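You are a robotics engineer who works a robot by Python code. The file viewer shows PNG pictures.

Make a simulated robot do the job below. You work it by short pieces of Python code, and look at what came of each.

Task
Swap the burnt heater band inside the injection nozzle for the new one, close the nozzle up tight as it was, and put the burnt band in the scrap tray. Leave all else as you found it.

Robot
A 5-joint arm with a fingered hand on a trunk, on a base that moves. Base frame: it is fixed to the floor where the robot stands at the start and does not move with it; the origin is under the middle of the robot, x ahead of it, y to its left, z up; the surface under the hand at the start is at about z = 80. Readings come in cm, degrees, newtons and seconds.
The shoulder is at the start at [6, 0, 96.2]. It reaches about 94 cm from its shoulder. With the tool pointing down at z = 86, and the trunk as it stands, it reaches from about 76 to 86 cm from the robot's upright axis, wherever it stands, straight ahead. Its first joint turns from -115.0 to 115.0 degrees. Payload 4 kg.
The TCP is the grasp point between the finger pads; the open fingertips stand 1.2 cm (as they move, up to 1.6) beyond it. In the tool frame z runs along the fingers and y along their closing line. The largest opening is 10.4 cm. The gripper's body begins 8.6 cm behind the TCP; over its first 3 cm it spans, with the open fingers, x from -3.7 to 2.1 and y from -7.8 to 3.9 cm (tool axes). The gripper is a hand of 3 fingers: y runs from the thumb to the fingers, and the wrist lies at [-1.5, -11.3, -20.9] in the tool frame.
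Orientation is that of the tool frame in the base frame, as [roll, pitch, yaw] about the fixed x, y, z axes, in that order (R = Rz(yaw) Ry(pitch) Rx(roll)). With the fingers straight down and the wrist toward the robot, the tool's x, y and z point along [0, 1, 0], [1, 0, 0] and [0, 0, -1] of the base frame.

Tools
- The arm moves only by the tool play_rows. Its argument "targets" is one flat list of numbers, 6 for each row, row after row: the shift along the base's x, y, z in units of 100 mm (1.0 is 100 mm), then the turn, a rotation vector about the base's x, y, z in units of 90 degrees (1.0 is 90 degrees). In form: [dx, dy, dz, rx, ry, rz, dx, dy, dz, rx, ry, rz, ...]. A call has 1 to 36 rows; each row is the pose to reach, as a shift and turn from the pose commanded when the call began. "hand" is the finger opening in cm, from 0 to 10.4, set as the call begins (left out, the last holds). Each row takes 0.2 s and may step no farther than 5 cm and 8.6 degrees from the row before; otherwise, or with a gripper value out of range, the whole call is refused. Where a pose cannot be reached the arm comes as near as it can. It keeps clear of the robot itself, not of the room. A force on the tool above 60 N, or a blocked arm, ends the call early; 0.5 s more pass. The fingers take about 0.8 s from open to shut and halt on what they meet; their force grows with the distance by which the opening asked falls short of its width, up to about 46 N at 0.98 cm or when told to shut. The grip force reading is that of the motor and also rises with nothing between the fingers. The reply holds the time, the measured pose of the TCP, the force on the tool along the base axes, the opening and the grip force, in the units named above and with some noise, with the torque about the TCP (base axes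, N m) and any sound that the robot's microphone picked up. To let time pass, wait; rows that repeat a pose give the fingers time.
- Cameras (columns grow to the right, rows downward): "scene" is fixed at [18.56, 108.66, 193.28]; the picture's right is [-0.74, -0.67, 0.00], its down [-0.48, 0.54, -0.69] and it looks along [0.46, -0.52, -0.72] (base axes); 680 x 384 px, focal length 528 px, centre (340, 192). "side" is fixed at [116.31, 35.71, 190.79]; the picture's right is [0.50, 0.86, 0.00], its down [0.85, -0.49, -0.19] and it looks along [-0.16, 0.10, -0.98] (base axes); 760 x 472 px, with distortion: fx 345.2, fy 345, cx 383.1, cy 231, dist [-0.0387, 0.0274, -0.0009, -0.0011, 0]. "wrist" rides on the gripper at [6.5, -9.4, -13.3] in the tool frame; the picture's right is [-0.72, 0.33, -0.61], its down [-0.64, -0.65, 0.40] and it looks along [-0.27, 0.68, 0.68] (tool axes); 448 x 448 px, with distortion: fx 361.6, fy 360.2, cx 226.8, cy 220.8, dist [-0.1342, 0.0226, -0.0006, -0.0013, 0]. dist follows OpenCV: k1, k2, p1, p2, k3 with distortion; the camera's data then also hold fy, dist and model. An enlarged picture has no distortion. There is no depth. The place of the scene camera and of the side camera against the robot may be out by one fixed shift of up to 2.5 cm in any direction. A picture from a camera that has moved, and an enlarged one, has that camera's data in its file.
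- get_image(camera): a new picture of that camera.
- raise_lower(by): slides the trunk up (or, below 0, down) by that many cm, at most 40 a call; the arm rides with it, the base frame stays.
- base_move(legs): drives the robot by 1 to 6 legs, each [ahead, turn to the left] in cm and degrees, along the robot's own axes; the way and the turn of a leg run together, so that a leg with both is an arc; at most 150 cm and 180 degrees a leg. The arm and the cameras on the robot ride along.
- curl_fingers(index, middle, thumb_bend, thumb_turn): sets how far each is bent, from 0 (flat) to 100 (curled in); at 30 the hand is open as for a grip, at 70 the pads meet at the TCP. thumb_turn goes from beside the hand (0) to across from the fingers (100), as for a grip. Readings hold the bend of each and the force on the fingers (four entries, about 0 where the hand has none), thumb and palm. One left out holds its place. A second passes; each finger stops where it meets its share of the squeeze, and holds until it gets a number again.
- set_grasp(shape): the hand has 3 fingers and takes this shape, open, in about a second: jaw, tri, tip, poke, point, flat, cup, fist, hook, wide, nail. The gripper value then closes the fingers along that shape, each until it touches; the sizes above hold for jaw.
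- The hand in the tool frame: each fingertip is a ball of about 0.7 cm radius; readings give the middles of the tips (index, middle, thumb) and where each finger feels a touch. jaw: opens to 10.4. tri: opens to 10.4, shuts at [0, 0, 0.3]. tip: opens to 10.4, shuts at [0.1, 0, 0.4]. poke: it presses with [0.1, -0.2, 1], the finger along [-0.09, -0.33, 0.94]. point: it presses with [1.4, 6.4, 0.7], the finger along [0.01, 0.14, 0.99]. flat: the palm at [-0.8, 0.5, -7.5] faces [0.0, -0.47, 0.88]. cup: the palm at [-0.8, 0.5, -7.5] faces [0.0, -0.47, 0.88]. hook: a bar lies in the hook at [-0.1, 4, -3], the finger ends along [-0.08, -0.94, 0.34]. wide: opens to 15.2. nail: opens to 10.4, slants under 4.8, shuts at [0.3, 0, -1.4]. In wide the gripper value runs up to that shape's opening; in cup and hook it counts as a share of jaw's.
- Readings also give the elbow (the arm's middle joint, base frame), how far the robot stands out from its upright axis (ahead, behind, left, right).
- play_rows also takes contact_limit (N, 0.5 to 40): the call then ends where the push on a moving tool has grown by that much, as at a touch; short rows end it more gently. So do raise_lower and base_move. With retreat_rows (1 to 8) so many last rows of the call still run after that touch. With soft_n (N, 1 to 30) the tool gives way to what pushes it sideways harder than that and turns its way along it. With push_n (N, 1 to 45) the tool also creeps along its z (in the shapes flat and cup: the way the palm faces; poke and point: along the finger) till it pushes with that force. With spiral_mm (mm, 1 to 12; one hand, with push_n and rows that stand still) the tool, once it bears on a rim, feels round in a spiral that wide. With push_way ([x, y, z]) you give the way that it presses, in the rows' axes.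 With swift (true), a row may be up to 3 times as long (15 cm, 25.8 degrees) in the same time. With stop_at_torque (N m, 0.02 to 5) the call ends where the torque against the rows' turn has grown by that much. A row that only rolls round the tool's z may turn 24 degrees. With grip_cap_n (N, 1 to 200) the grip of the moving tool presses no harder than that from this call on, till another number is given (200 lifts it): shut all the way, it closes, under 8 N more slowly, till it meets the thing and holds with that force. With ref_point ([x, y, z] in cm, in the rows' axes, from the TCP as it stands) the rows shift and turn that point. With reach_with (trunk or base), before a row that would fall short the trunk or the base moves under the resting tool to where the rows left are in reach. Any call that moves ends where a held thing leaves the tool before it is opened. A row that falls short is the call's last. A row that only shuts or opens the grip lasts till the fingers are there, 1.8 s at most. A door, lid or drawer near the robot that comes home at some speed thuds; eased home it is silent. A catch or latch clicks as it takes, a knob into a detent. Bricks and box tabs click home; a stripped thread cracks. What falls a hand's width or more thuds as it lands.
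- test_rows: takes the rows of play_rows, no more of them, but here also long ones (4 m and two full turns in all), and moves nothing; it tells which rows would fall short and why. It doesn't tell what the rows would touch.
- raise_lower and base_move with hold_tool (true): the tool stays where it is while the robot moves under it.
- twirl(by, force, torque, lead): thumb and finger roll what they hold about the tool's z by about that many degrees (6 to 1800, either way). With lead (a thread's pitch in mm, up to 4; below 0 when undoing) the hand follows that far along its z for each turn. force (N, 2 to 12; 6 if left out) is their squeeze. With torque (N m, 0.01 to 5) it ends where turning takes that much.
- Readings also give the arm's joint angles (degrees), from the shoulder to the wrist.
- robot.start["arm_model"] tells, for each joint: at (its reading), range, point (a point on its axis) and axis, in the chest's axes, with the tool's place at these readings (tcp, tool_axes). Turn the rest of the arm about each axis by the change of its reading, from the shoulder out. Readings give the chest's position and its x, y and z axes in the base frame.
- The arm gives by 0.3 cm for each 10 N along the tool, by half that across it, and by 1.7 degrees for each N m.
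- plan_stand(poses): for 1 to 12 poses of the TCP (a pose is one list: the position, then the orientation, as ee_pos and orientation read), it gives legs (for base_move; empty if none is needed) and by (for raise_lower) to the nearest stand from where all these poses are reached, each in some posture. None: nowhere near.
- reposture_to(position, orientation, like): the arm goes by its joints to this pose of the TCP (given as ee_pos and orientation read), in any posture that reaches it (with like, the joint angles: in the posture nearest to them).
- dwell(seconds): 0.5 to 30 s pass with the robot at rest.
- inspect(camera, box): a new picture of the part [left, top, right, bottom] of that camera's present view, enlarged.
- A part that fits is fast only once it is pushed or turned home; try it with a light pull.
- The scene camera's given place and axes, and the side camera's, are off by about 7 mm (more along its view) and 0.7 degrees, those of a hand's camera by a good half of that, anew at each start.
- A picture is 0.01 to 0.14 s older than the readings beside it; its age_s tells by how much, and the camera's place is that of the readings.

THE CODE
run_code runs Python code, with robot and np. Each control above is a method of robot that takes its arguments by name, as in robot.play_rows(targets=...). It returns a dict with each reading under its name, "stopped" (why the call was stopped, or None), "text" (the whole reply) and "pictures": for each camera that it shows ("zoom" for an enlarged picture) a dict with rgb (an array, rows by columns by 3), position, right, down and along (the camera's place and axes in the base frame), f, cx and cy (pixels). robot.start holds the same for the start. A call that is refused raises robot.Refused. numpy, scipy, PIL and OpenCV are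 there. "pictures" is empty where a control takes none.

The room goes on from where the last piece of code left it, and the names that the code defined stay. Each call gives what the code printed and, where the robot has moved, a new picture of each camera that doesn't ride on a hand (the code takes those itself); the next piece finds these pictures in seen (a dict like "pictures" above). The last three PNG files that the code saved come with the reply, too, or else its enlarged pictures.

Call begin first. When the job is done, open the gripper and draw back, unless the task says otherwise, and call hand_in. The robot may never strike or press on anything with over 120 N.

Request:
begin()

```text
The code runs in /workdir/runs/start0.
t: 0.0
ee_pos: [56.24, 36.91, 101.95]
orientation: [-180.0, -0.3, 124.6]
contact_force: [0.6, 0.0, -0.4]
ft_torque: [0.0, -0.01, 0.01]
finger_gap: 10.36
grasp_force: 0.1
shape: jaw
bend: [30.0, 30.0, 30.0, 97.0]
finger forces: [0.0, 0.0, 0.0, 0.0, 0.0, 0.0]
fingertips: [[0.65, 5.81, 0.32], [-1.04, 5.88, 0.37], [0.03, -5.9, 0.2]]
joint angles: [-34.9, 20.7, 0.0, 81.3, 0.0, 40.9, 0.5]
elbow: [18.75, 8.75, 126.69]
trunk travel left (down, up): [-47.5, 51.5]
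robot x, y, heading: [0.15, -0.23, -0.1]
stands out: [63.6, 28.6, 41.9, 32.6]
chest position: [0.04, 0.02, 96.23]
chest axes: [[1.0, 0.0, 0.0], [0.0, 1.0, -0.0002], [0.0, 0.0002, 1.0]]
at 0 s; pictures: scene, side
```

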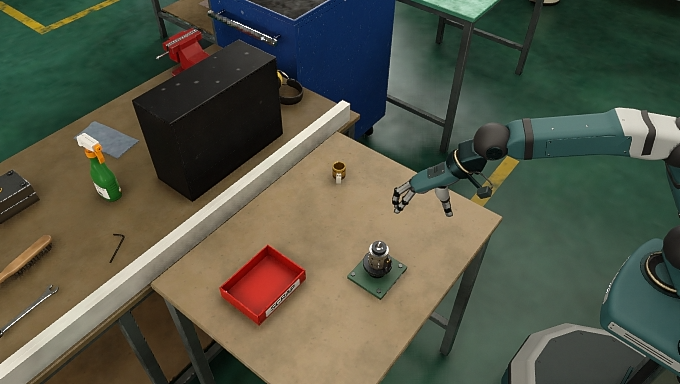

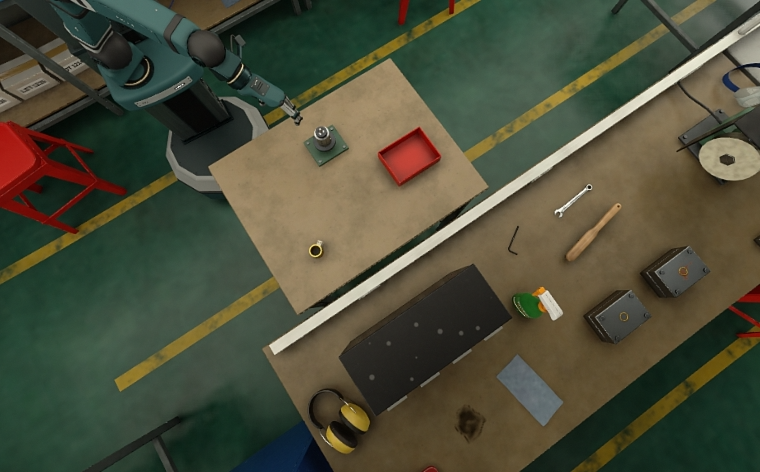

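```python
from PIL import Image
import json
print({k:v for k,v in robot.start.items() if k not in ('pictures','text')})
def save(p,name):
    Image.fromarray(np.asarray(p['rgb']).astype(np.uint8)).save(name)
r=robot.inspect(camera='scene',box=[335,225,425,305]); z1=r['pictures']['zoom']; save(z1,'a.png')
print({k:v for k,v in z1.items() if k!='rgb'}, z1['rgb'].shape)
r=robot.inspect(camera='scene',box=[310,150,370,200]); z2=r['pictures']['zoom']; save(z2,'b.png')
r=robot.inspect(camera='side',box=[290,110,360,175]); z3=r['pictures']['zoom']; save(z3,'c.png')
```

```text
{'stopped': None, 't': 0.0, 'ee_pos': [56.24, 36.91, 101.95], 'orientation': [-180.0, -0.3, 124.6], 'contact_force': [0.6, 0.0, -0.4], 'ft_torque': [0.0, -0.01, 0.01], 'finger_gap': 10.36, 'grasp_force': 0.1, 'shape': 'jaw', 'bend': [30.0, 30.0, 30.0, 97.0], 'finger forces': [0.0, 0.0, 0.0, 0.0, 0.0, 0.0], 'fingertips': [[0.65, 5.81, 0.32], [-1.04, 5.88, 0.37], [0.03, -5.9, 0.2]], 'joint angles': [-34.9, 20.7, 0.0, 81.3, 0.0, 40.9, 0.5], 'elbow': [18.75, 8.75, 126.69], 'trunk travel left (down, up)': [-47.5, 51.5], 'robot x, y, heading': [0.15, -0.23, -0.1], 'stands out': [63.6, 28.6, 41.9, 32.6], 'chest position': [0.04, 0.02, 96.23], 'chest axes': [[1.0, 0.0, 0.0], [0.0, 1.0, -0.0002], [0.0, 0.0002, 1.0]], 'arm_model': {'at': [-34.94, 20.75, 0.0, 81.3, 0.0, 40.94, 0.46], 'range': [[-112.0, 112.0], [-18.0, 155.0], [0.0, 0.0], [2.0, 147.0], [0.0, 0.0], [-115.0, 115.0], [-172.0, 172.0]], 'point': [[6.0, -0.01, -9.99], [6.0, -0.02, 0.01], [8.95, 2.05, 9.53], [18.72, 8.87, 30.42], [28.45, 15.67, 31.71], [47.79, 29.18, 26.67], [51.24, 31.59, 21.08]], 'axis': [[0.0, 0.0002, -1.0], [-0.5727, 0.8197, 0.0001], [0.0, 0.0, 0.0], [-0.5727, 0.8197, 0.0001], [0.0, 0.0, 0.0], [-0.5727, 0.8197, 0.0001], [0.4934, 0.3449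, -0.7985]], 'slides': [False, False, False, False, False, False, False], 'tcp': [56.22, 36.95, 5.76], 'tool_axes': [[-0.5675, 0.8234, 0.005], [0.8234, 0.5675, 0.0002], [-0.0027, 0.0042, -1.0]]}}
{'position': array([ 18.56, 108.66, 193.28]), 'right': array([-0.7447, -0.6674,  0.    ]), 'down': array([-0.4805,  0.5361, -0.6941]), 'along': array([ 0.4632, -0.5169, -0.7199]), 'f': 2532.1, 'cx': 148.0, 'cy': -158.4, 'age_s': 0.041} (384, 680, 3)
at 0 s; pictures: a.png, b.png, c.png
```

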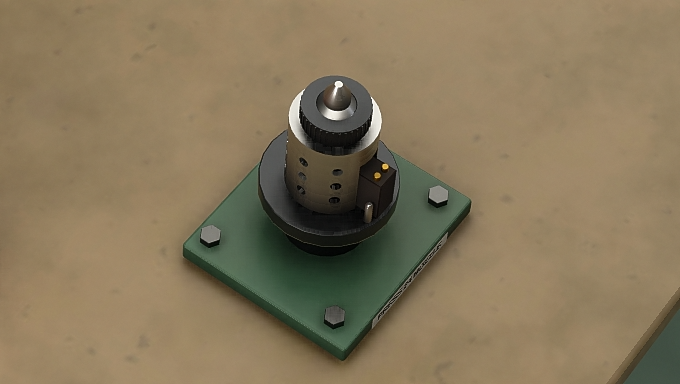

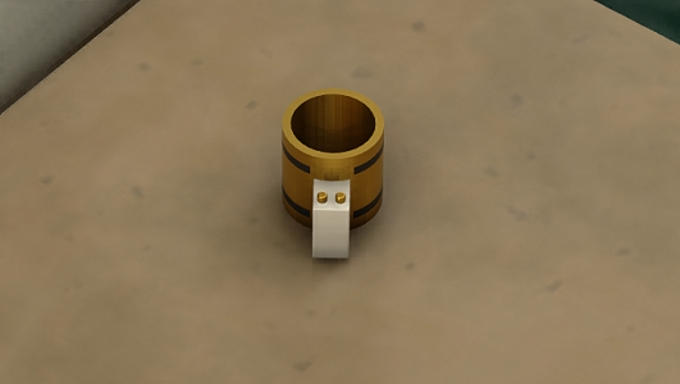

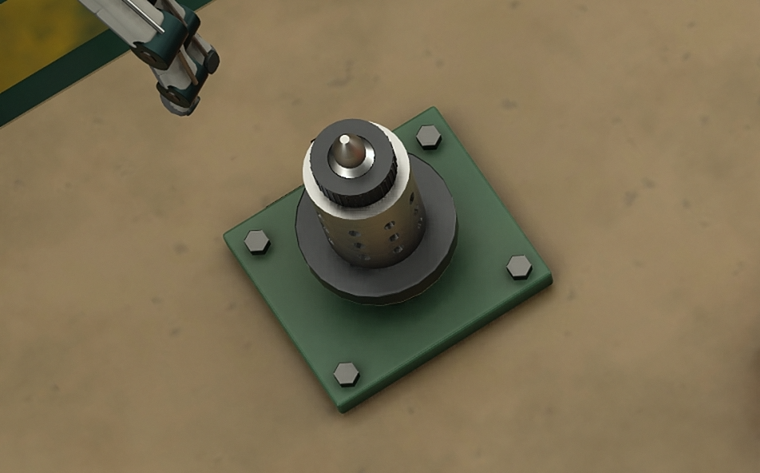

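```python
r=robot.inspect(camera='scene',box=[355,235,403,285]); z4=r['pictures']['zoom']; save(z4,'a.png')
print({k:v for k,v in z4.items() if k!='rgb'})
r=robot.inspect(camera='side',box=[296,230,336,268]); z5=r['pictures']['zoom']; save(z5,'b.png')
r=robot.get_image(camera='wrist'); w=r['pictures']['wrist']; save(w,'c.png')
print({k:v for k,v in w.items() if k!='rgb'})
for k,p in robot.start['pictures'].items(): print(k,{a:b for a,b in p.items() if a!='rgb'})
```

```text
{'position': array([ 18.56, 108.66, 193.28]), 'right': array([-0.7447, -0.6674,  0.    ]), 'down': array([-0.4805,  0.5361, -0.6941]), 'along': array([ 0.4632, -0.5169, -0.7199]), 'f': 4051.3, 'cx': 40.5, 'cy': -330.2, 'age_s': 0.041}
{'position': array([ 44.8 ,  36.86, 115.02]), 'right': array([ 0.6774, -0.4091,  0.6114]), 'down': array([-0.176 , -0.8971, -0.4051]), 'along': array([ 0.7142,  0.1668, -0.6798]), 'f': 361.6, 'cx': 226.8, 'cy': 220.8, 'fy': 360.2, 'dist': array([-0.1342,  0.0226, -0.0006, -0.0013,  0.    ]), 'model': 'radial', 'age_s': 0.035}
scene {'position': array([ 18.56, 108.66, 193.28]), 'right': array([-0.7447, -0.6674,  0.    ]), 'down': array([-0.4805,  0.5361, -0.6941]), 'along': array([ 0.4632, -0.5169, -0.7199]), 'f': 527.5, 'cx': 340.0, 'cy': 192.0, 'age_s': 0.041}
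wrist {'position': array([ 44.8 ,  36.86, 115.02]), 'right': array([ 0.6774, -0.4091,  0.6114]), 'down': array([-0.176 , -0.8971, -0.4051]), 'along': array([ 0.7142,  0.1668, -0.6798]), 'f': 361.6, 'cx': 226.8, 'cy': 220.8, 'fy': 360.2, 'dist': array([-0.1342,  0.0226, -0.0006, -0.0013,  0.    ]), 'model': 'radial', 'age_s': 0.035}
side {'position': array([116.31,  35.71, 190.79]), 'right': array([0.5042, 0.8636, 0.    ]), 'down': array([ 0.8479, -0.495 , -0.1898]), 'along': array([-0.1639,  0.0957, -0.9818]), 'f': 345.2, 'cx': 383.1, 'cy': 231.0, 'fy': 345.0, 'dist': array([-0.0387,  0.0274, -0.0009, -0.0011,  0.    ]), 'model': 'radial', 'age_s': 0.035}
at 0 s; pictures: a.png, b.png, c.png
```

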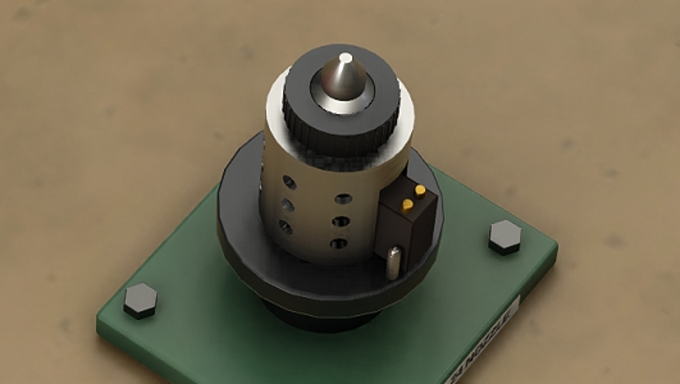

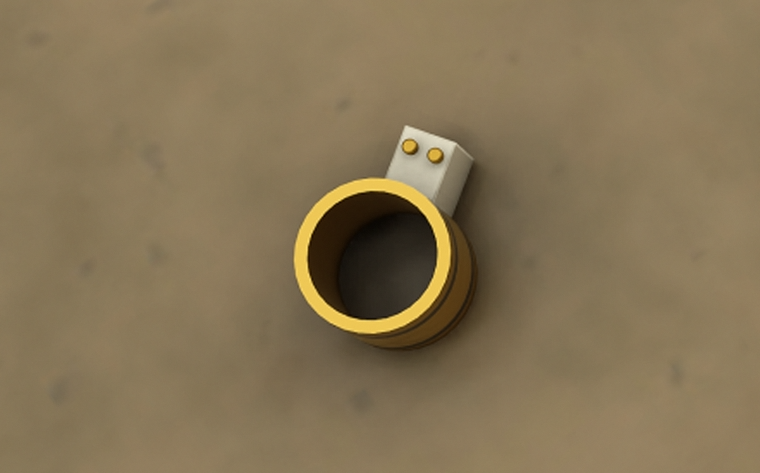

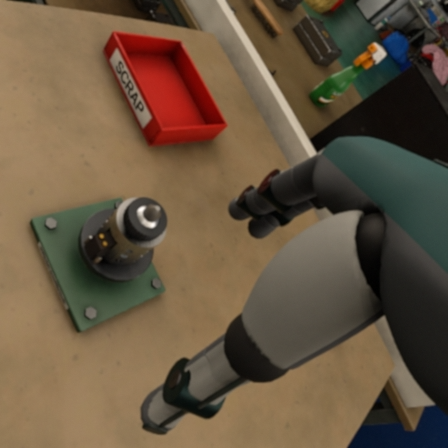

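```python
import cv2
from scipy.spatial.transform import Rotation as Rot
r=robot.inspect(camera='wrist',box=[70,180,180,290]); w1=r['pictures']['zoom']; save(w1,'a.png')
print({k:v for k,v in w1.items() if k!='rgb'})
def ray(p,u,v):
    fx=p['f']; fy=p.get('fy',fx)
    if 'dist' in p and p['dist'] is not None:
        K=np.array([[fx,0,p['cx']],[0,fy,p['cy']],[0,0,1.]])
        x,y=cv2.undistortPointsIter(np.array([[[u,v]]],float),K,np.array(p['dist'],float),None,None,(3,100,1e-9))[0,0]
    else:
        x=(u-p['cx'])/fx; y=(v-p['cy'])/fy
    d=x*np.array(p['right'])+y*np.array(p['down'])+np.array(p['along'])
    return np.array(p['position'],float), d/np.linalg.norm(d)
def onz(p,u,v,z):
    o,d=ray(p,u,v); return o+d*(z-o[2])/d[2]
def tri(*obs):
    A=np.zeros((3,3));b=np.zeros(3);rs=[]
    for p,u,v in obs:
        o,d=ray(p,u,v); M=np.eye(3)-np.outer(d,d);A+=M;b+=M@o;rs.append((o,M))
    X=np.linalg.solve(A,b)
    return X.round(2),[round(float(np.linalg.norm(M@(X-o))),2) for o,M in rs]
def proj(p,X):
    X=np.atleast_2d(np.array(X,float))-np.array(p['position'])
    c=np.stack([X@np.array(p['right']),X@np.array(p['down']),X@np.array(p['along'])],1)
    x=c[:,0]/c[:,2];y=c[:,1]/c[:,2]
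    if 'dist' in p and p['dist'] is not None:
        k1,k2,p1,p2,k3=p['dist'];r2=x*x+y*y;s=1+k1*r2+k2*r2**2+k3*r2**3
        x,y=x*s+2*p1*x*y+p2*(r2+2*x*x),y*s+p1*(r2+2*y*y)+2*p2*x*y
    return np.stack([p['f']*x+p['cx'],p.get('fy',p['f'])*y+p['cy']],1)
print('tip',tri((z1,338.5,85),(z3,344.5,139.5)))
print('bolt +x+y',tri((z1,210,234),(z3,519,266)))
print('bolt -x+y',tri((z1,334,315),(z3,428.5,135)))
print('bolt -x-y',tri((z1,438,194),(z3,257,240)))
print('band top',tri((z2,333,123.5),(z5,372.5,255.5)))
print('band pin',tri((z2,322,196),(z5,435,155)),tri((z2,340.5,196),(z5,409,146)))
print('tip w',tri((z1,338.5,85),(w,155,213)),tri((z3,344.5,139.5),(w,155,213)))
```

```text
{'position': array([ 44.8 ,  36.86, 115.02]), 'right': array([ 0.6774, -0.4091,  0.6114]), 'down': array([-0.176 , -0.8971, -0.4051]), 'along': array([ 0.7142,  0.1668, -0.6798]), 'f': 1412.9, 'cx': 631.0, 'cy': 166.0, 'age_s': 0.035}
tip (array([63.71, 44.34, 95.  ]), [0.1, 0.1])
bolt +x+y (array([67.4 , 49.33, 84.21]), [0.01, 0.01])
bolt -x+y (array([59.53, 48.85, 84.09]), [0.04, 0.04])
bolt -x-y (array([60.16, 39.48, 84.22]), [0.11, 0.11])
band top (array([93.92, 25.04, 87.44]), [0.05, 0.05])
band pin (array([92.28, 27.46, 86.41]), [0.03, 0.03]) (array([91.75, 27.01, 86.42]), [0.04, 0.04])
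tip w (array([62.69, 44.1 , 93.36]), [1.63, 1.63]) (array([61.96, 44.73, 91.68]), [0.01, 0.01])
at 0 s; pictures: a.png
```

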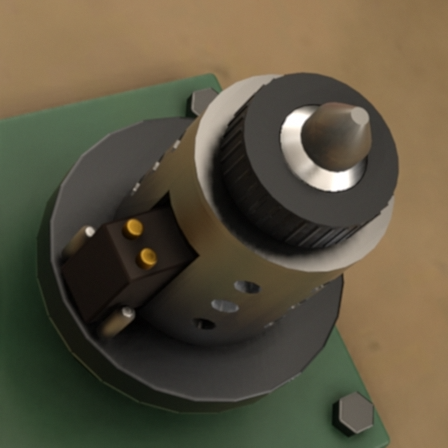

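```python
S=robot.start['pictures']
sc,sd=S['scene'],S['side']
print('corner',tri((sc,502,217),(sd,209,166)))
print('corner',tri((sc,152,284),(sd,488,187)))
print('corner',tri((sc,337,132),(sd,299,313)))
print('corner',onz(sd,390,59,82.7))
for u,v in [(378,153),(420,127),(441,158),(399,184)]: print('tray',onz(sd,u,v,86).round(1))
def Rof(o): return Rot.from_euler('xyz',o,degrees=True)
def downR(az): return Rot.from_euler('xyz',[180,0,az+90],degrees=True)
def test(P,sh=(6,0)):
    p0=np.array(robot.start['ee_pos']);R0=Rof(robot.start['orientation'])
    az=np.degrees(np.arctan2(P[1]-sh[1],P[0]-sh[0]))
    rv=(downR(az)*R0.inv()).as_rotvec(degrees=True)/90
    r=robot.test_rows(targets=list((np.array(P)-p0)/10)+list(rv))
    print(P,round(az,1),r['text'])
for P in [(62,44,100),(62,44,90),(62,44,84),(92,25,84),(80,25,84),(55,25,82),(78,62,88)]: test(P)
```

```text
corner (array([49.75,  6.98, 82.89]), [0.38, 0.38])
corner (array([103.15,  83.91,  82.51]), [0.44, 0.44])
corner (array([107.39,  11.31,  84.34]), [0.23, 0.23])
corner [45.69346326 79.81937452 82.7       ]
tray [75.8 57.5 86. ]
tray [74.8 74.  86. ]
tray [87.5 74.2 86. ]
tray [88.2 58.  86. ]
(62, 44, 100) 38.2 every row is in reach
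fingertips at the last pose, as now bent (base frame): [[66.2, 48.1, 99.7], [67.3, 46.8, 99.6], [57.3, 40.4, 99.8]]
(62, 44, 90) 38.2 every row is in reach
fingertips at the last pose, as now bent (base frame): [[66.2, 48.1, 89.7], [67.3, 46.8, 89.6], [57.3, 40.4, 89.8]]
(62, 44, 84) 38.2 every row is in reach
fingertips at the last pose, as now bent (base frame): [[66.2, 48.1, 83.7], [67.3, 46.8, 83.6], [57.3, 40.4, 83.8]]
(92, 25, 84) 16.2 would fall short: row 1 (row 1: the arm is stretched; short by 14.0 cm and 6.0 degrees; no clear posture reaches the last pose from here; with reach_with the robot looks for a place from which the rows are in reach)
fingertips at the last pose, as now bent (base frame): [[97.4, 27.2, 83.7], [98.0, 25.6, 83.6], [86.3, 23.4, 83.8]]
(80, 25, 84) 18.7 every row is in reach
fingertips at the last pose, as now bent (base frame): [[85.3, 27.5, 83.7], [85.9, 25.9, 83.6], [74.4, 23.2, 83.8]]
(55, 25, 82) 27.0 every row is in reach
fingertips at the last pose, as now bent (base frame): [[59.9, 28.2, 81.7], [60.7, 26.8, 81.6], [49.7, 22.4, 81.8]]
(78, 62, 88) 40.7 would fall short: row 1 (row 1: the arm is stretched; short by 18.3 cm and 3.0 degrees; no clear posture reaches the last pose from here; with reach_with the robot looks for a place from which the rows are in reach)
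fingertips at the last pose, as now bent (base frame): [[82.0, 66.3, 87.7], [83.2, 65.1, 87.6], [73.5, 58.2, 87.8]]
at 0 s; pictures: scene, side
```

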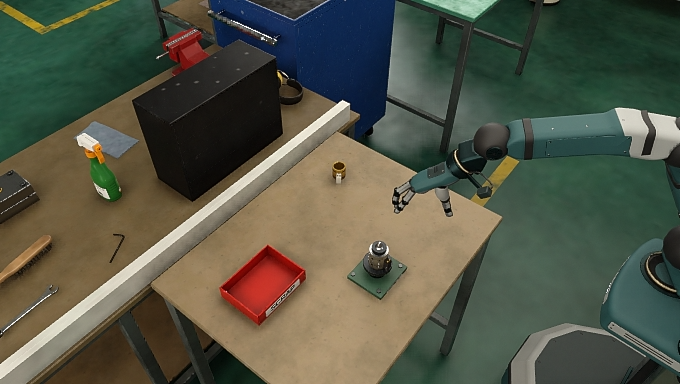

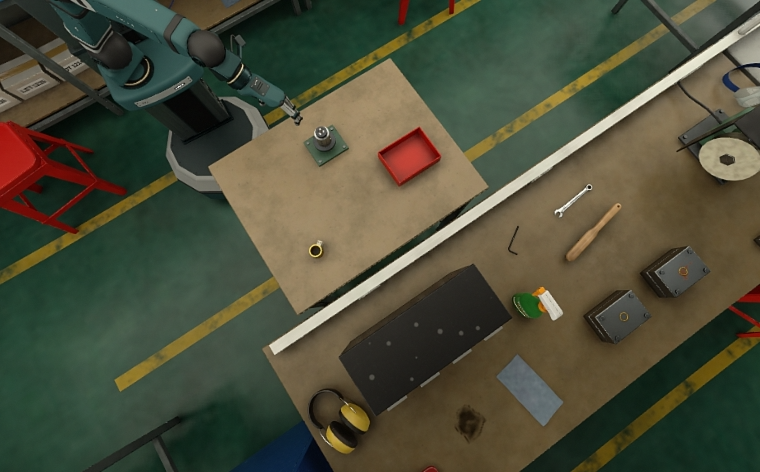

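```python
from scipy.optimize import least_squares
AM=robot.start['arm_model']
J=[0,1,3,5,6]
def fk(q):  # q: 7 joints -> chest frame
    p=np.array(AM['tcp'],float);R=np.array(AM['tool_axes'],float).T
    for j in reversed(J):
        a=np.array(AM['axis'][j]);a=a/np.linalg.norm(a);c=np.array(AM['point'][j])
        Q=Rot.from_rotvec(a*np.radians(q[j]-AM['at'][j])).as_matrix()
        p=c+Q@(p-c);R=Q@R
    return p,R
last=dict(robot.start)
def chest(r=None):
    r=r or last
    return np.array(r['chest position']),np.array(r['chest axes']).T
def ikdown(P,zdir=(0,0,-1),r=None):
    c,C=chest(r);Pc=C.T@(np.array(P,float)-c);zc=C.T@np.array(zdir,float);zc/=np.linalg.norm(zc)
    def f(x):
        q=np.zeros(7);q[J]=x;p,R=fk(q);return np.r_[p-Pc,30*(R[:,2]-zc)]
    az=np.degrees(np.arctan2(Pc[1],Pc[0]-6))
    s=least_squares(f,[-az,25,80,40,0]);q=np.zeros(7);q[J]=s.x
    p,R=fk(q);return q,Rot.from_matrix(C@R),np.abs(s.fun).max()
for P in [(56.24,36.91,101.95),(62,44,92),(62,44,82)]:
    q,R,e=ikdown(P);print(q.round(2),R.as_euler('xyz',degrees=True).round(2),e)
def show(r,extra=()):
    ks=['t','stopped','ee_pos','orientation','contact_force','ft_torque','finger_gap','grasp_force']+list(extra)
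    print(' | '.join(f"{k}={r.get(k)}" for k in ks))
def upd(r):
    global last
    last=r;return r
def read(s=0.5):
    return upd(robot.dwell(seconds=s))
r=read();print(r['text'])
```

```text
[-34.93  20.68   0.    81.44   0.    40.87   0.  ] [180.    -0.   124.93] 0.0003739476618425108
[-36.96  40.32   0.    66.63   0.    36.04   0.  ] [180.    -0.   126.96] 0.0003739476618758175
[-36.96  46.18   0.    73.15   0.    23.67   0.  ] [180.    -0.   126.96] 0.00037394766188247885
t: 0.5
ee_pos: [56.24, 36.92, 101.97]
orientation: [-180.0, -0.3, 124.6]
contact_force: [0.3, 0.4, 0.0]
mean force: [-0.16, -0.16, -0.08]
ft_torque: [-0.01, 0.03, -0.04]
finger_gap: 10.36
grasp_force: 0.0
shape: jaw
bend: [30.0, 30.0, 30.0, 97.0]
finger forces: [0.0, 0.1, 0.1, 0.1, 0.0, 0.0]
fingertips: [[0.65, 5.81, 0.32], [-1.04, 5.88, 0.37], [0.03, -5.9, 0.2]]
joint angles: [-34.9, 20.7, 0.0, 81.3, 0.0, 40.9, 0.5]
elbow: [18.75, 8.75, 126.69]
trunk travel left (down, up): [-47.5, 51.5]
robot x, y, heading: [0.15, -0.23, -0.1]
stands out: [63.6, 28.6, 41.9, 32.6]
chest position: [0.04, 0.02, 96.23]
chest axes: [[1.0, 0.0, 0.0], [0.0, 1.0, -0.0002], [0.0, 0.0002, 1.0]]
at 1 s; pictures: scene, side
```

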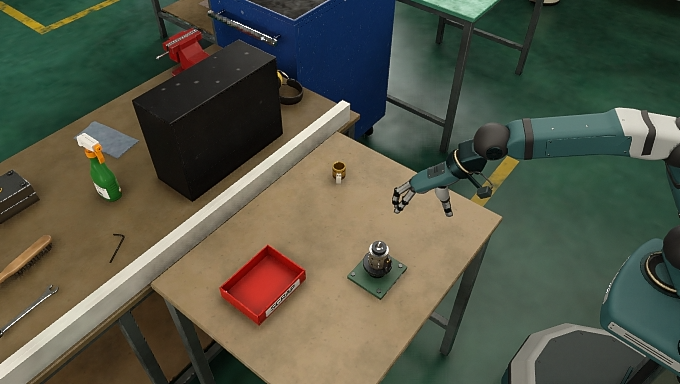

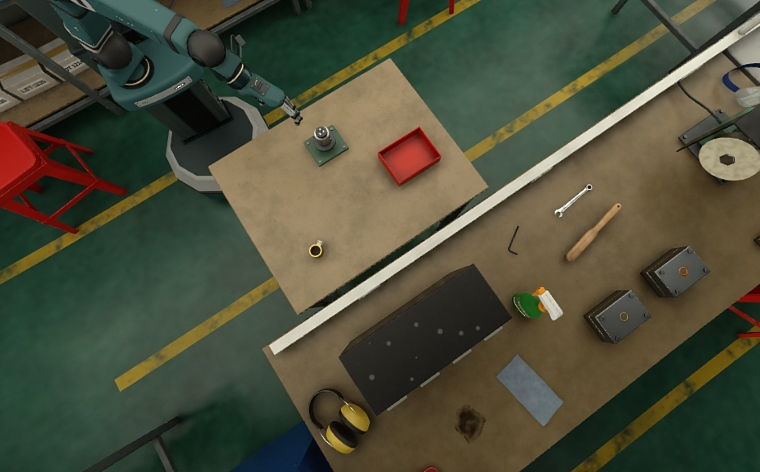

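```python
def cur(r=None):
    r=r or last
    return np.array(r['ee_pos'],float),Rof(r['orientation'])
def rows_to(P,zdir=(0,0,-1),step=2.5,astep=5,hold=1,n=None):
    p0,R0=cur();z0=R0.as_matrix()[:,2];P=np.array(P,float);z1=np.array(zdir,float);z1/=np.linalg.norm(z1)
    q,R1,e=ikdown(P,z1)
    assert e<0.05,('unreachable',e)
    if n is None: n=int(max(1,np.ceil(np.linalg.norm(P-p0)/step),np.ceil(np.degrees((R1*R0.inv()).magnitude())/astep)))
    rows=[]
    for i in range(1,n+1):
        s=i/n;Pi=p0+s*(P-p0);zi=z0+s*(z1-z0)
        q,Ri,e=ikdown(Pi,zi)
        rows.append(np.r_[(Pi-p0)/10,(Ri*R0.inv()).as_rotvec(degrees=True)/90])
    rows+= [rows[-1]]*hold
    return rows
def play(rows,**kw):
    assert len(rows)<=36,len(rows)
    r=upd(robot.play_rows(targets=[float(x) for x in np.ravel(rows)],**kw));return r
def goto(P,zdir=(0,0,-1),step=2.5,astep=5,hold=2,n=None,quiet=False,**kw):
    r=play(rows_to(P,zdir,step,astep,hold,n),**kw)
    if not quiet or r['stopped']: show(r)
    return r
def zoomat(X,rad,cam='wrist',base=None):
    if base is None:
        base=robot.get_image(camera=cam)['pictures'][cam]
    uv=proj(base,X)[0];d=(np.array(X)-base['position'])@base['along'];h=base['f']*rad/d
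    H,W=base['rgb'].shape[:2]
    box=[max(0,uv[0]-h),max(0,uv[1]-h),min(W,uv[0]+h),min(H,uv[1]+h)]
    r=robot.inspect(camera=cam,box=[int(round(b)) for b in box]);z=r['pictures']['zoom']
    z['tcp']=cur();return z
def sheet(ps,name,cols=3):
    ims=[np.asarray(p['rgb'] if isinstance(p,dict) else p) for p in ps]
    h=max(i.shape[0] for i in ims);w_=max(i.shape[1] for i in ims);rows=(len(ims)+cols-1)//cols
    out=np.zeros((rows*h,min(cols,len(ims))*w_,3),np.uint8)
    for k,i in enumerate(ims): out[k//cols*h:k//cols*h+i.shape[0],k%cols*w_:k%cols*w_+i.shape[1]]=i
    Image.fromarray(out).save(name)
NZ=np.array([62,44.3,85.])
cal=[];calw=[]
poses=[((56.24,36.91,102),(0,0,-1)),((54,42,100),(0,0,-1)),((64,44,101),(0,0,-1)),((66,43,103),(-0.25,-0.1,-1)),((52,36,97),(0.3,0.25,-1)),((58,31,98),(0,0,-1))]
for P,zd in poses:
    r=goto(P,zd)
    if r['stopped']: break
    read()
    b=robot.get_image(camera='wrist')['pictures']['wrist'];b['tcp']=cur();calw.append(b)
    cal.append(zoomat(NZ,9,base=b))
sheet(calw,'a.png');sheet(cal,'b.png')
```

```text
t=1.2 | stopped=None | ee_pos=[56.25, 36.93, 101.94] | orientation=[-180.0, 0.1, 125.0] | contact_force=[-0.8, 0.5, 0.1] | ft_torque=[0.02, 0.01, 0.0] | finger_gap=10.36 | grasp_force=0.1
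t=2.8 | stopped=None | ee_pos=[53.92, 42.07, 100.0] | orientation=[-179.8, 0.0, 130.0] | contact_force=[-0.3, -0.1, -0.6] | ft_torque=[0.01, -0.02, -0.03] | finger_gap=10.36 | grasp_force=0.1
t=4.9 | stopped=None | ee_pos=[64.13, 43.92, 100.98] | orientation=[179.9, 0.1, 126.0] | contact_force=[-0.3, -0.1, 0.1] | ft_torque=[-0.04, 0.0, -0.03] | finger_gap=10.36 | grasp_force=0.1
Traceback (most recent call last):
  File "code6", line 42, in <module>
    r=goto(P,zd)
  File "code6", line 21, in goto
    r=play(rows_to(P,zdir,step,astep,hold,n),**kw)
           ~~~~~~~^^^^^^^^^^^^^^^^^^^^^^^^^^
  File "code6", line 8, in rows_to
    assert e<0.05,('unreachable',e)
           ^^^^^^
AssertionError: ('unreachable', np.float64(2.0751143877559173))
at 5 s; pictures: scene, side, 022_zoom.png, 026_zoom.png, 030_zoom.png
```

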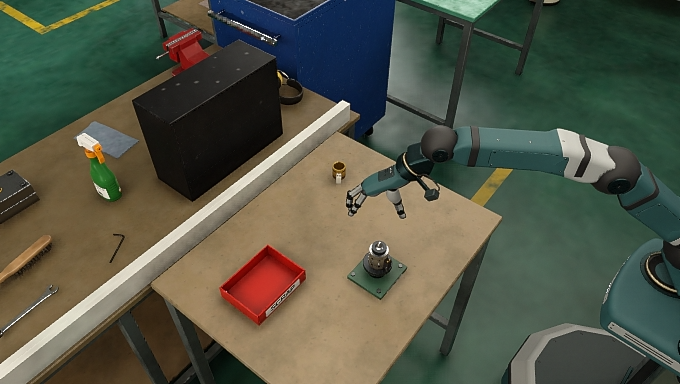

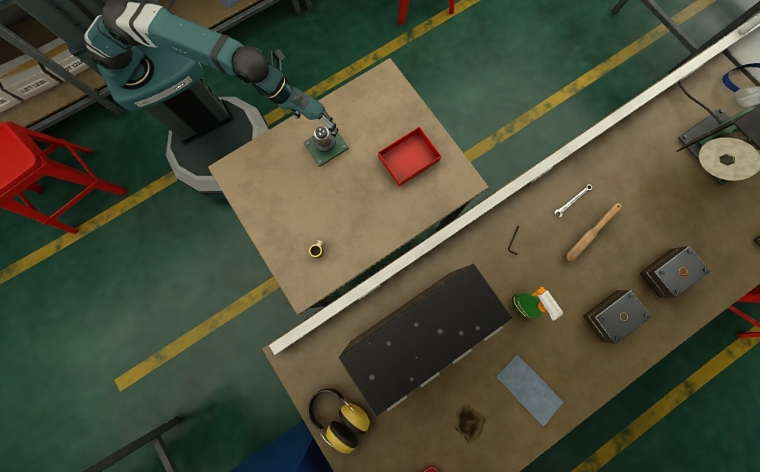

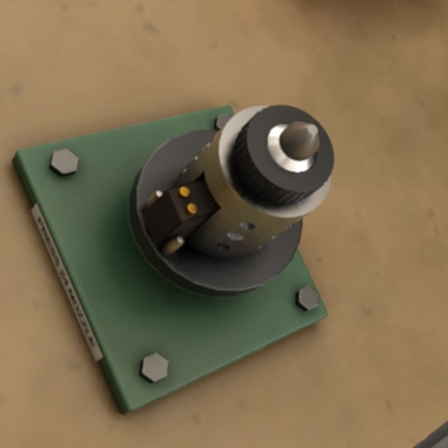

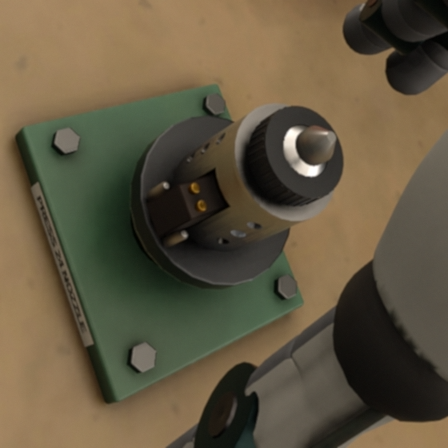

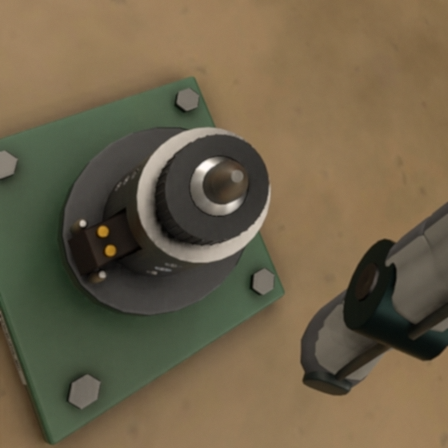

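```python
poses=[((60,41,104),(-0.25,-0.1,-1)),((56,44,103),(-0.2,0.25,-1)),((56,38,100),(0.35,0.3,-1)),((60,36,100),(0.35,-0.1,-1)),((58,31,98),(0,0,-1))]
for P,zd in poses:
    q,R,e=ikdown(P,zd);print(q.round(1),round(e,3))
    if e>0.05: continue
    r=goto(P,zd)
    if r['stopped']: break
    read()
    b=robot.get_image(camera='wrist')['pictures']['wrist'];b['tcp']=cur();calw.append(b)
    cal.append(zoomat(NZ,9,base=b))
sheet(calw,'a.png');sheet(cal,'b.png')
```

```text
[-35.6  49.5   0.   27.5   0.   80.8   5.9] 0.0
t=6.6 | stopped=None | ee_pos=[59.86, 41.15, 104.04] | orientation=[-165.1, -2.2, 120.2] | contact_force=[0.4, -0.4, 0.2] | ft_torque=[-0.01, -0.02, 0.01] | finger_gap=10.34 | grasp_force=0.0
[-38.7  29.4   0.   66.6   0.   51.   30.4] 0.0
t=8.6 | stopped=None | ee_pos=[56.1, 43.91, 103.16] | orientation=[-172.2, -16.1, 102.3] | contact_force=[0.0, 0.5, -0.2] | ft_torque=[-0.05, 0.0, -0.02] | finger_gap=10.34 | grasp_force=0.1
[-35.7  12.5   0.  107.2   0.   -1.4   3.4] 0.0
t=11.2 | stopped=None | ee_pos=[55.91, 37.91, 99.9] | orientation=[155.1, -3.0, 124.0] | contact_force=[-0.4, -0.2, -0.6] | ft_torque=[-0.01, 0.0, -0.03] | finger_gap=10.34 | grasp_force=0.0
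[-33.9  20.5   0.   88.4   0.   23.7 -25.7] 0.0
t=13.7 | stopped=None | ee_pos=[60.02, 36.17, 100.03] | orientation=[172.9, 18.7, 142.2] | contact_force=[-0.7, -0.1, -0.2] | ft_torque=[0.01, -0.03, 0.03] | finger_gap=10.34 | grasp_force=0.0
[-29.4  18.7   0.   90.6   0.   33.6   0. ] 0.0
t=16.1 | stopped=None | ee_pos=[58.12, 30.97, 97.81] | orientation=[179.8, 0.1, 119.3] | contact_force=[0.9, -0.6, 0.2] | ft_torque=[-0.01, 0.01, 0.02] | finger_gap=10.34 | grasp_force=0.1
at 17 s; pictures: scene, side, a.png, b.png
```

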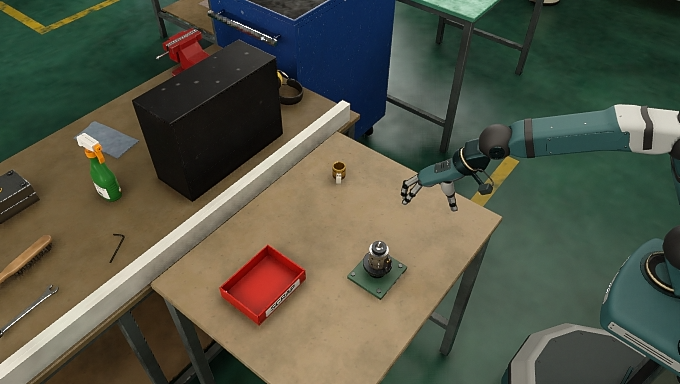

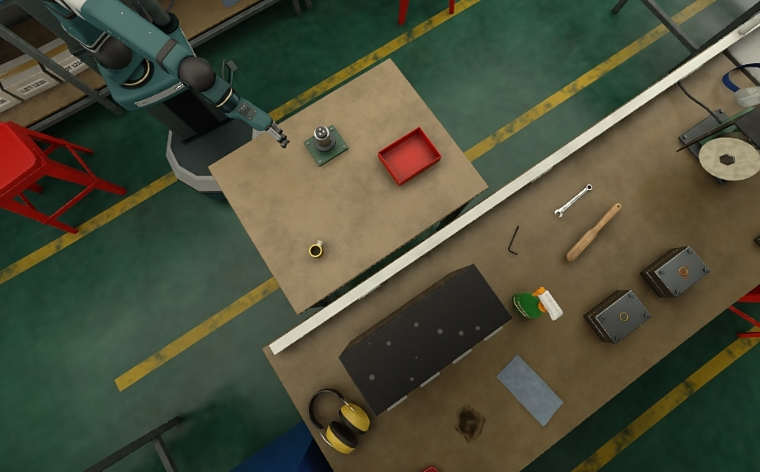

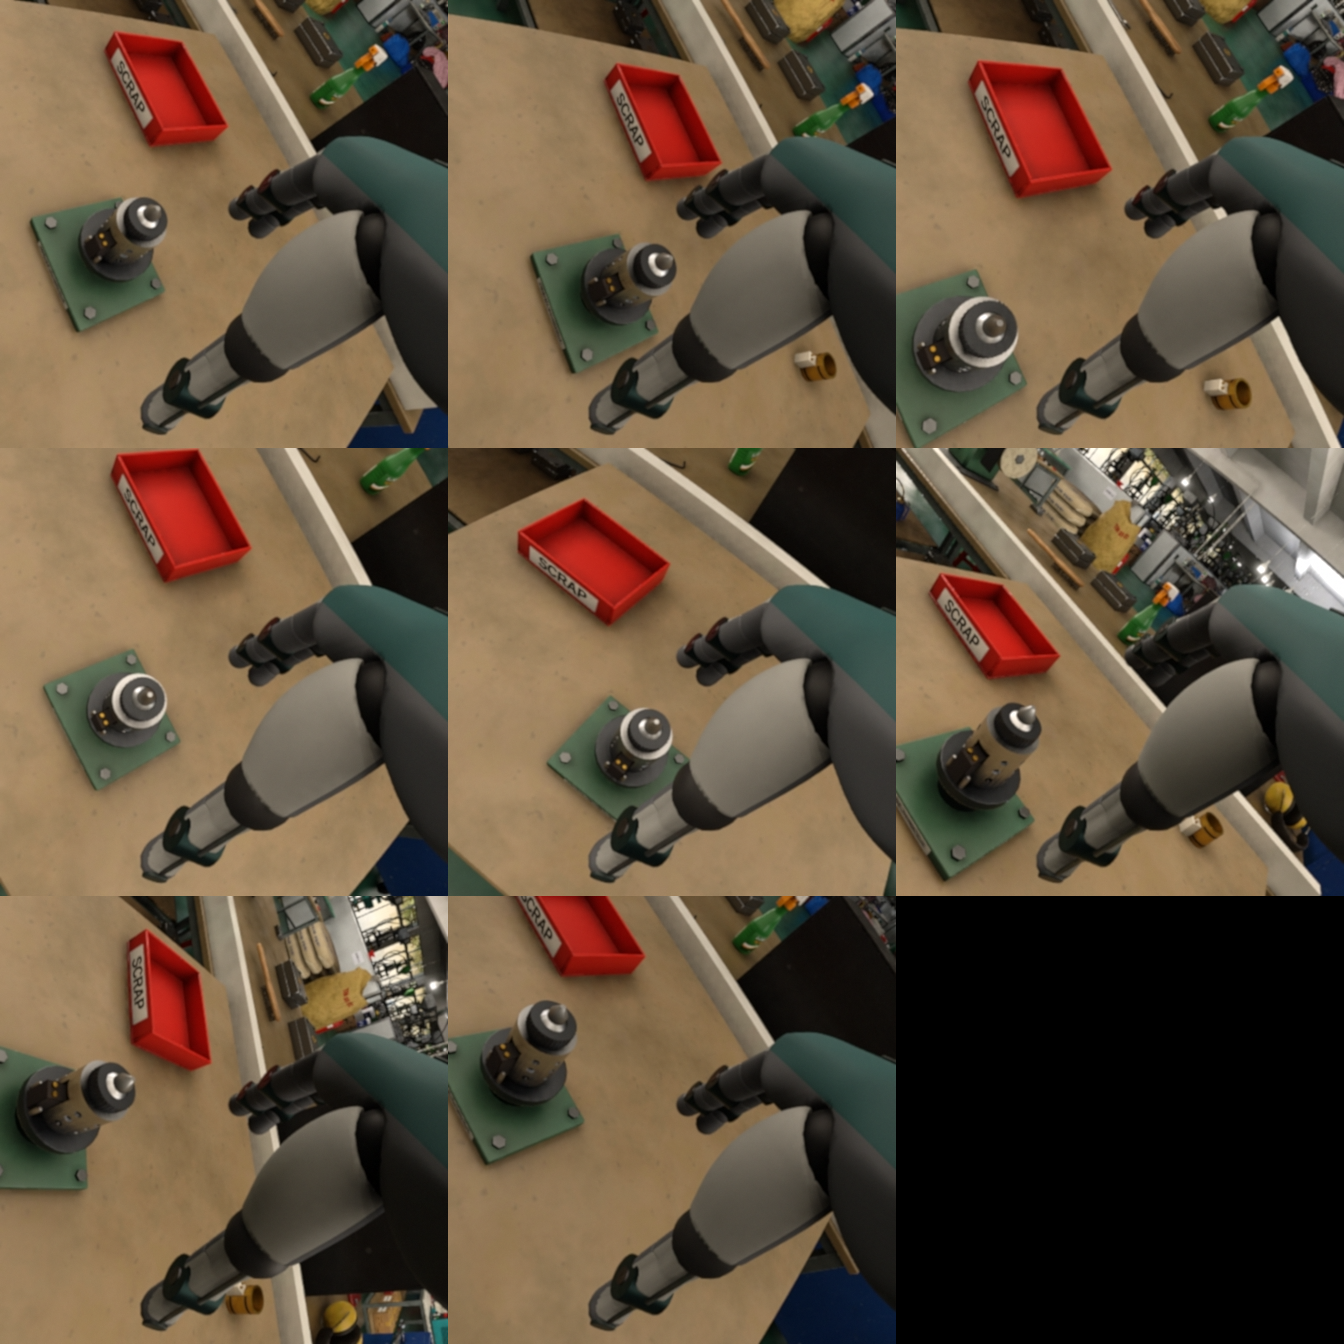

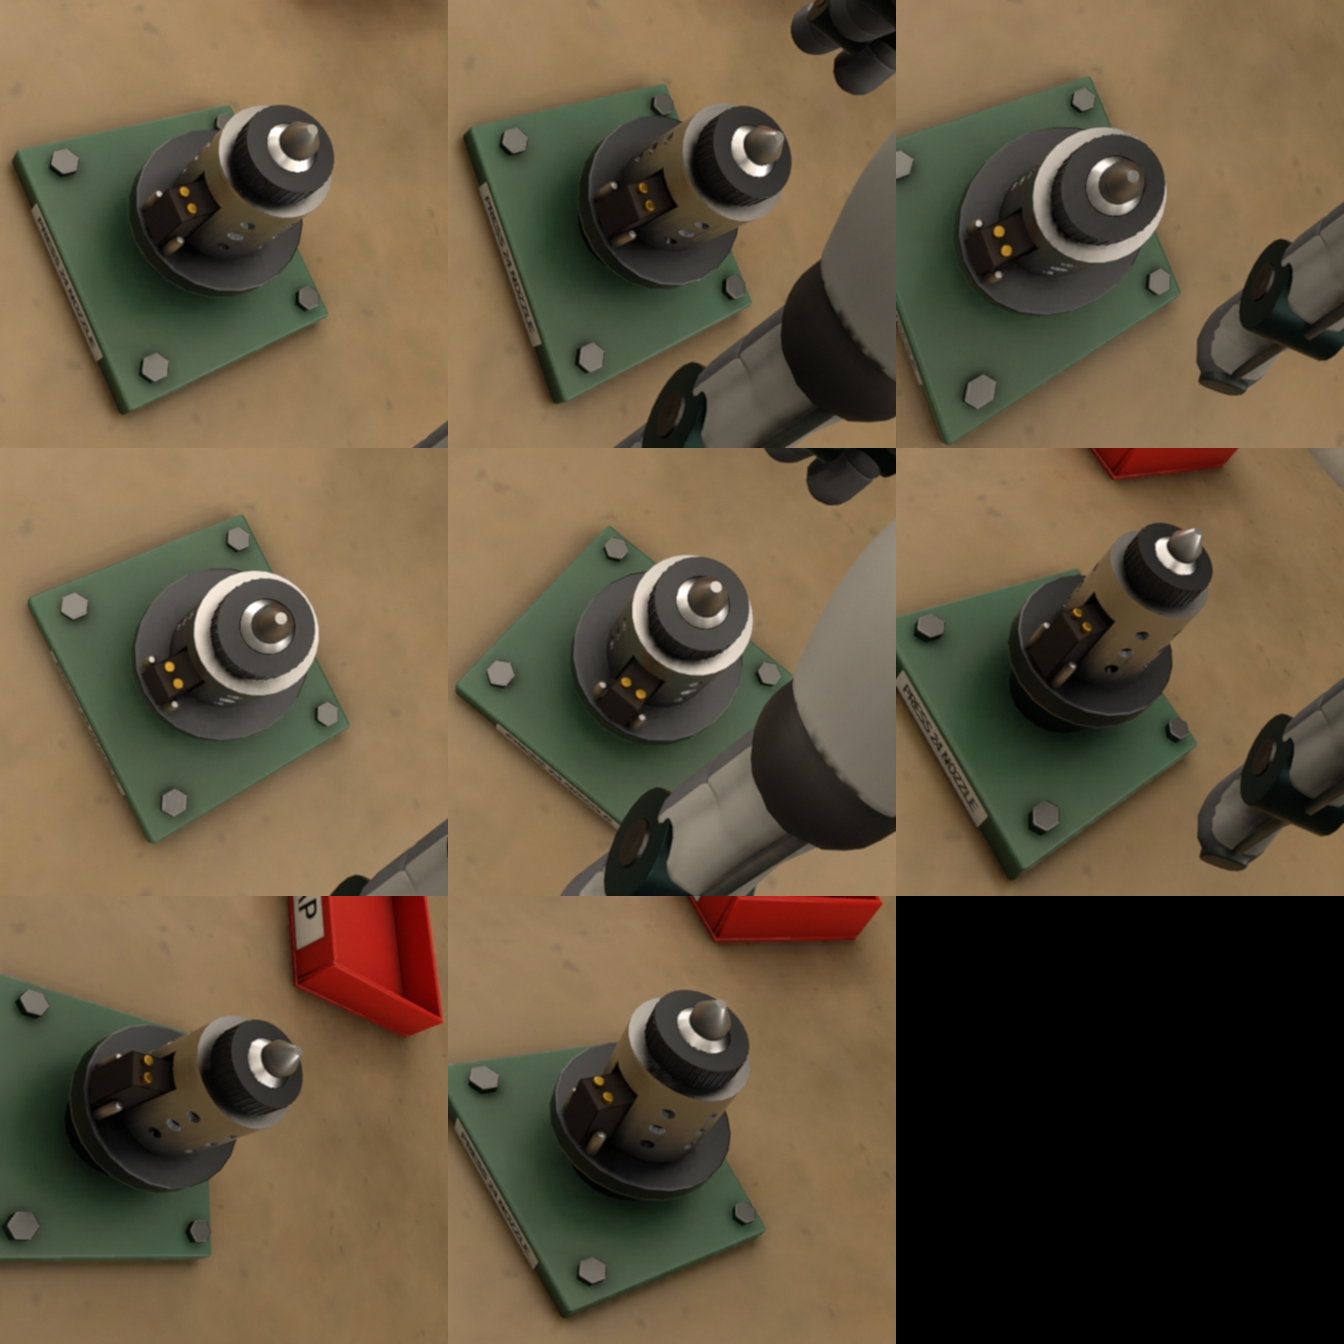

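```python
raw={0:dict(A=(64,161),B=(154,367),C=(308,298),T=(312,129),P1=(184.5,191),P2=(192,208)),
1:dict(A=(514,140),B=(591,357),C=(736,287),D=(663,103),T=(777,137),P1=(644,188),P2=(650,205)),
2:dict(B=(980,391),C=(1158,282),D=(1084,100),T=(1132,176),P1=(999,231),P2=(1006,250)),
3:dict(A=(74,606),B=(174,802),C=(327,714),D=(238,539),T=(281,618),P1=(170,666),P2=(178,683)),
4:dict(A=(500,673),C=(769,674),D=(616,548),T=(716,587),P1=(626,682),P2=(640,693)),
5:dict(A=(930,626),B=(1045,816),C=(1179,729),T=(1196,533),P1=(1078,612),P2=(1087,626)),
6:dict(A=(34,1003),B=(22,1225),C=(200,1231),T=(297,1054),P1=(149,1060),P2=(148,1077)),
7:dict(A=(484,1078),B=(592,1270),C=(745,1212),T=(719,1004),P1=(599,1081),P2=(608,1097))}
from scipy import ndimage as ndi
def blob(p,u,v,tol=14,R=22):
    im=cv2.GaussianBlur(np.asarray(p['rgb']).astype(np.float32),(0,0),0.8)
    ui,vi=int(round(u)),int(round(v));c=im[vi-1:vi+2,ui-1:ui+2].reshape(-1,3).mean(0)
    yy,xx=np.mgrid[:im.shape[0],:im.shape[1]]
    m=(np.abs(im-c).max(2)<tol)&((xx-u)**2+(yy-v)**2<R*R)
    l,_=ndi.label(m);m=ndi.binary_fill_holes(l==l[vi,ui])
    return xx[m].mean(),yy[m].mean(),m.sum()
obs=[]
for i,d in raw.items():
    for k,(u,v) in d.items():
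        u-=448*(i%3);v-=448*(i//3)
        if k in 'ABCD':
            a,b_,n=blob(cal[i],u,v)
            if np.hypot(a-u,b_-v)<2.5: u,v=a,b_
            else: print('keep',i,k,a-u,b_-v,n)
        obs.append((cal[i],k,u,v))
HE=np.zeros(6)
def corr(p,he=None):
    he=HE if he is None else he
    q=dict(p);M=np.stack([p['right'],p['down'],p['along']],1)
    q['position']=np.array(p['position'])+M@he[:3]
    M2=M@Rot.from_rotvec(np.radians(he[3:])).as_matrix()
    q['right'],q['down'],q['along']=M2.T
    return q
def ba(obs):
    names=sorted({o[1] for o in obs})
    X0=np.array([tri(*[(p,u,v) for p,k,u,v in obs if k==n])[0] for n in names])
    def f(x):
        he=x[:6];X=dict(zip(names,x[6:].reshape(-1,3)))
        res=[ (proj(corr(p,he),X[k])[0]-(u,v)) for p,k,u,v in obs]
        return np.r_[np.ravel(res),he[:3]/0.4,he[3:]/0.4]
    s=least_squares(f,np.r_[np.zeros(6),X0.ravel()],loss='soft_l1')
    cov=np.linalg.inv(s.jac.T@s.jac)
    print('he',s.x[:6].round(3),'sd',np.sqrt(np.diag(cov))[:6].round(3),'rms',np.sqrt(np.mean(s.fun[:-6]**2)), 'rms0',np.sqrt(np.mean(f(np.r_[np.zeros(6),X0.ravel()])[:-6]**2)))
    X=dict(zip(names,s.x[6:].reshape(-1,3)))
    for i,n in enumerate(names): print(n,X[n].round(2),np.sqrt(np.diag(cov))[6+3*i:9+3*i].round(2))
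    return s.x[:6],X
HE,PT=ba(obs)
print('plate centre',np.mean([PT[k] for k in 'ABCD'],0))
```

```text
keep 5 C -1.852861035422336 -1.9455040871934557 367
he [ 0.232  0.207 -0.462  0.075 -0.062  0.833] sd [0.102 0.118 0.054 0.195 0.175 0.116] rms 0.8674833356183257 rms0 1.942672559410258
A [57.41 49.58 81.82] [0.06 0.07 0.1 ]
B [58.06 39.93 81.63] [0.07 0.05 0.1 ]
C [66.04 40.41 81.74] [0.08 0.05 0.11]
D [65.46 50.04 81.84] [0.12 0.07 0.23]
P1 [58.74 45.08 88.19] [0.05 0.04 0.07]
P2 [58.78 44.39 88.15] [0.05 0.05 0.07]
T [61.78 44.86 92.83] [0.06 0.05 0.07]
plate centre [61.74419861 44.98993074 81.75682598]
at 17 s; pictures: none, as the robot has not moved
```

```python
from scipy.optimize import minimize
def circ(c,r,n=120,a0=0,a1=360,ax=(0,0,1)):
    t=np.radians(np.linspace(a0,a1,n,endpoint=(a1-a0<360)));ax=np.array(ax,float);ax/=np.linalg.norm(ax)
    e1=np.cross([0,1,0],ax);e1/=np.linalg.norm(e1);e2=np.cross(ax,e1)
    return np.array(c)+r*(np.outer(np.cos(t),e1)+np.outer(np.sin(t),e2))
def grad(p,s=1.0):
    key='g%.1f'%s
    if key not in p:
        im=cv2.GaussianBlur(np.asarray(p['rgb']).astype(np.float32),(0,0),s)
        p[key]=(cv2.Sobel(im,cv2.CV_32F,1,0)/8,cv2.Sobel(im,cv2.CV_32F,0,1)/8)
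    return p[key]
def escore(p,pc,X,s=1.0,cap=12):
    uv=proj(pc,X);t=np.gradient(uv,axis=0);t/=np.linalg.norm(t,axis=1)[:,None]
    gx,gy=grad(p,s);v=0
    for ch in range(3):
        a=ndi.map_coordinates(gx[...,ch],[uv[:,1],uv[:,0]],order=1);b=ndi.map_coordinates(gy[...,ch],[uv[:,1],uv[:,0]],order=1)
        v=v+(a*t[:,1]-b*t[:,0])**2
    v=np.sqrt(v/3);return np.mean(np.log1p(v/2))
def fitcirc(ps,c,r,fix=(),ss=(3.0,1.5,1.0),cf=None):
    cf=cf or corr
    pcs=[cf(p) for p in ps];x=np.r_[c,r].astype(float);free=[i for i in range(4) if i not in fix]
    for s in ss:
        def f(y):
            xx=x.copy();xx[free]=y;return -np.mean([escore(p,pc,circ(xx[:3],xx[3]),s) for p,pc in zip(ps,pcs)])
        y0=x[free];sim=np.vstack([y0,y0+np.eye(len(free))*0.04*s])
        o=minimize(f,y0,method='Nelder-Mead',options=dict(initial_simplex=sim,xatol=2e-3,fatol=1e-5));x[free]=o.x
    return x.round(3),round(-o.fun,3)
def overlay(p,curves,cf=None,scale=1):
    cf=cf or corr
    im=np.asarray(p['rgb']).astype(np.uint8).copy()
    if scale!=1: im=cv2.resize(im,None,fx=scale,fy=scale,interpolation=cv2.INTER_CUBIC)
    cols=[(0,255,0),(255,0,0),(0,200,255),(255,0,255),(255,255,0)]
    for k,X in enumerate(curves):
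        for u,v in (proj(cf(p),X)+0.5)*scale-0.5: cv2.circle(im,(int(round(u*4)),int(round(v*4))),2,cols[k%5],-1,cv2.LINE_AA,2)
    return im
res={}
for nm,z,r_ in [('nut',91.2,1.8),('shroud',90,2.35),('flange',84.6,3.6),('inner',91.2,1.0)]:
    best=max((fitcirc(cal,(61.77,44.9,z+dz),r_) for dz in (-0.4,0,0.4)),key=lambda t:t[1]);res[nm]=best[0];print(nm,best)
sheet([overlay(cal[i],[circ(v[:3],v[3],40) for v in res.values()],scale=1.5) for i in (1,3,5,6)],'a.png',2)
```

```text
nut (array([61.727, 44.873, 91.364,  1.81 ]), np.float64(1.953))
shroud (array([61.755, 44.889, 90.181,  2.368]), np.float64(1.784))
flange (array([61.825, 44.974, 84.953,  3.707]), np.float64(1.215))
inner (array([61.751, 44.884, 91.282,  0.967]), np.float64(2.091))
at 17 s; pictures: a.png
```

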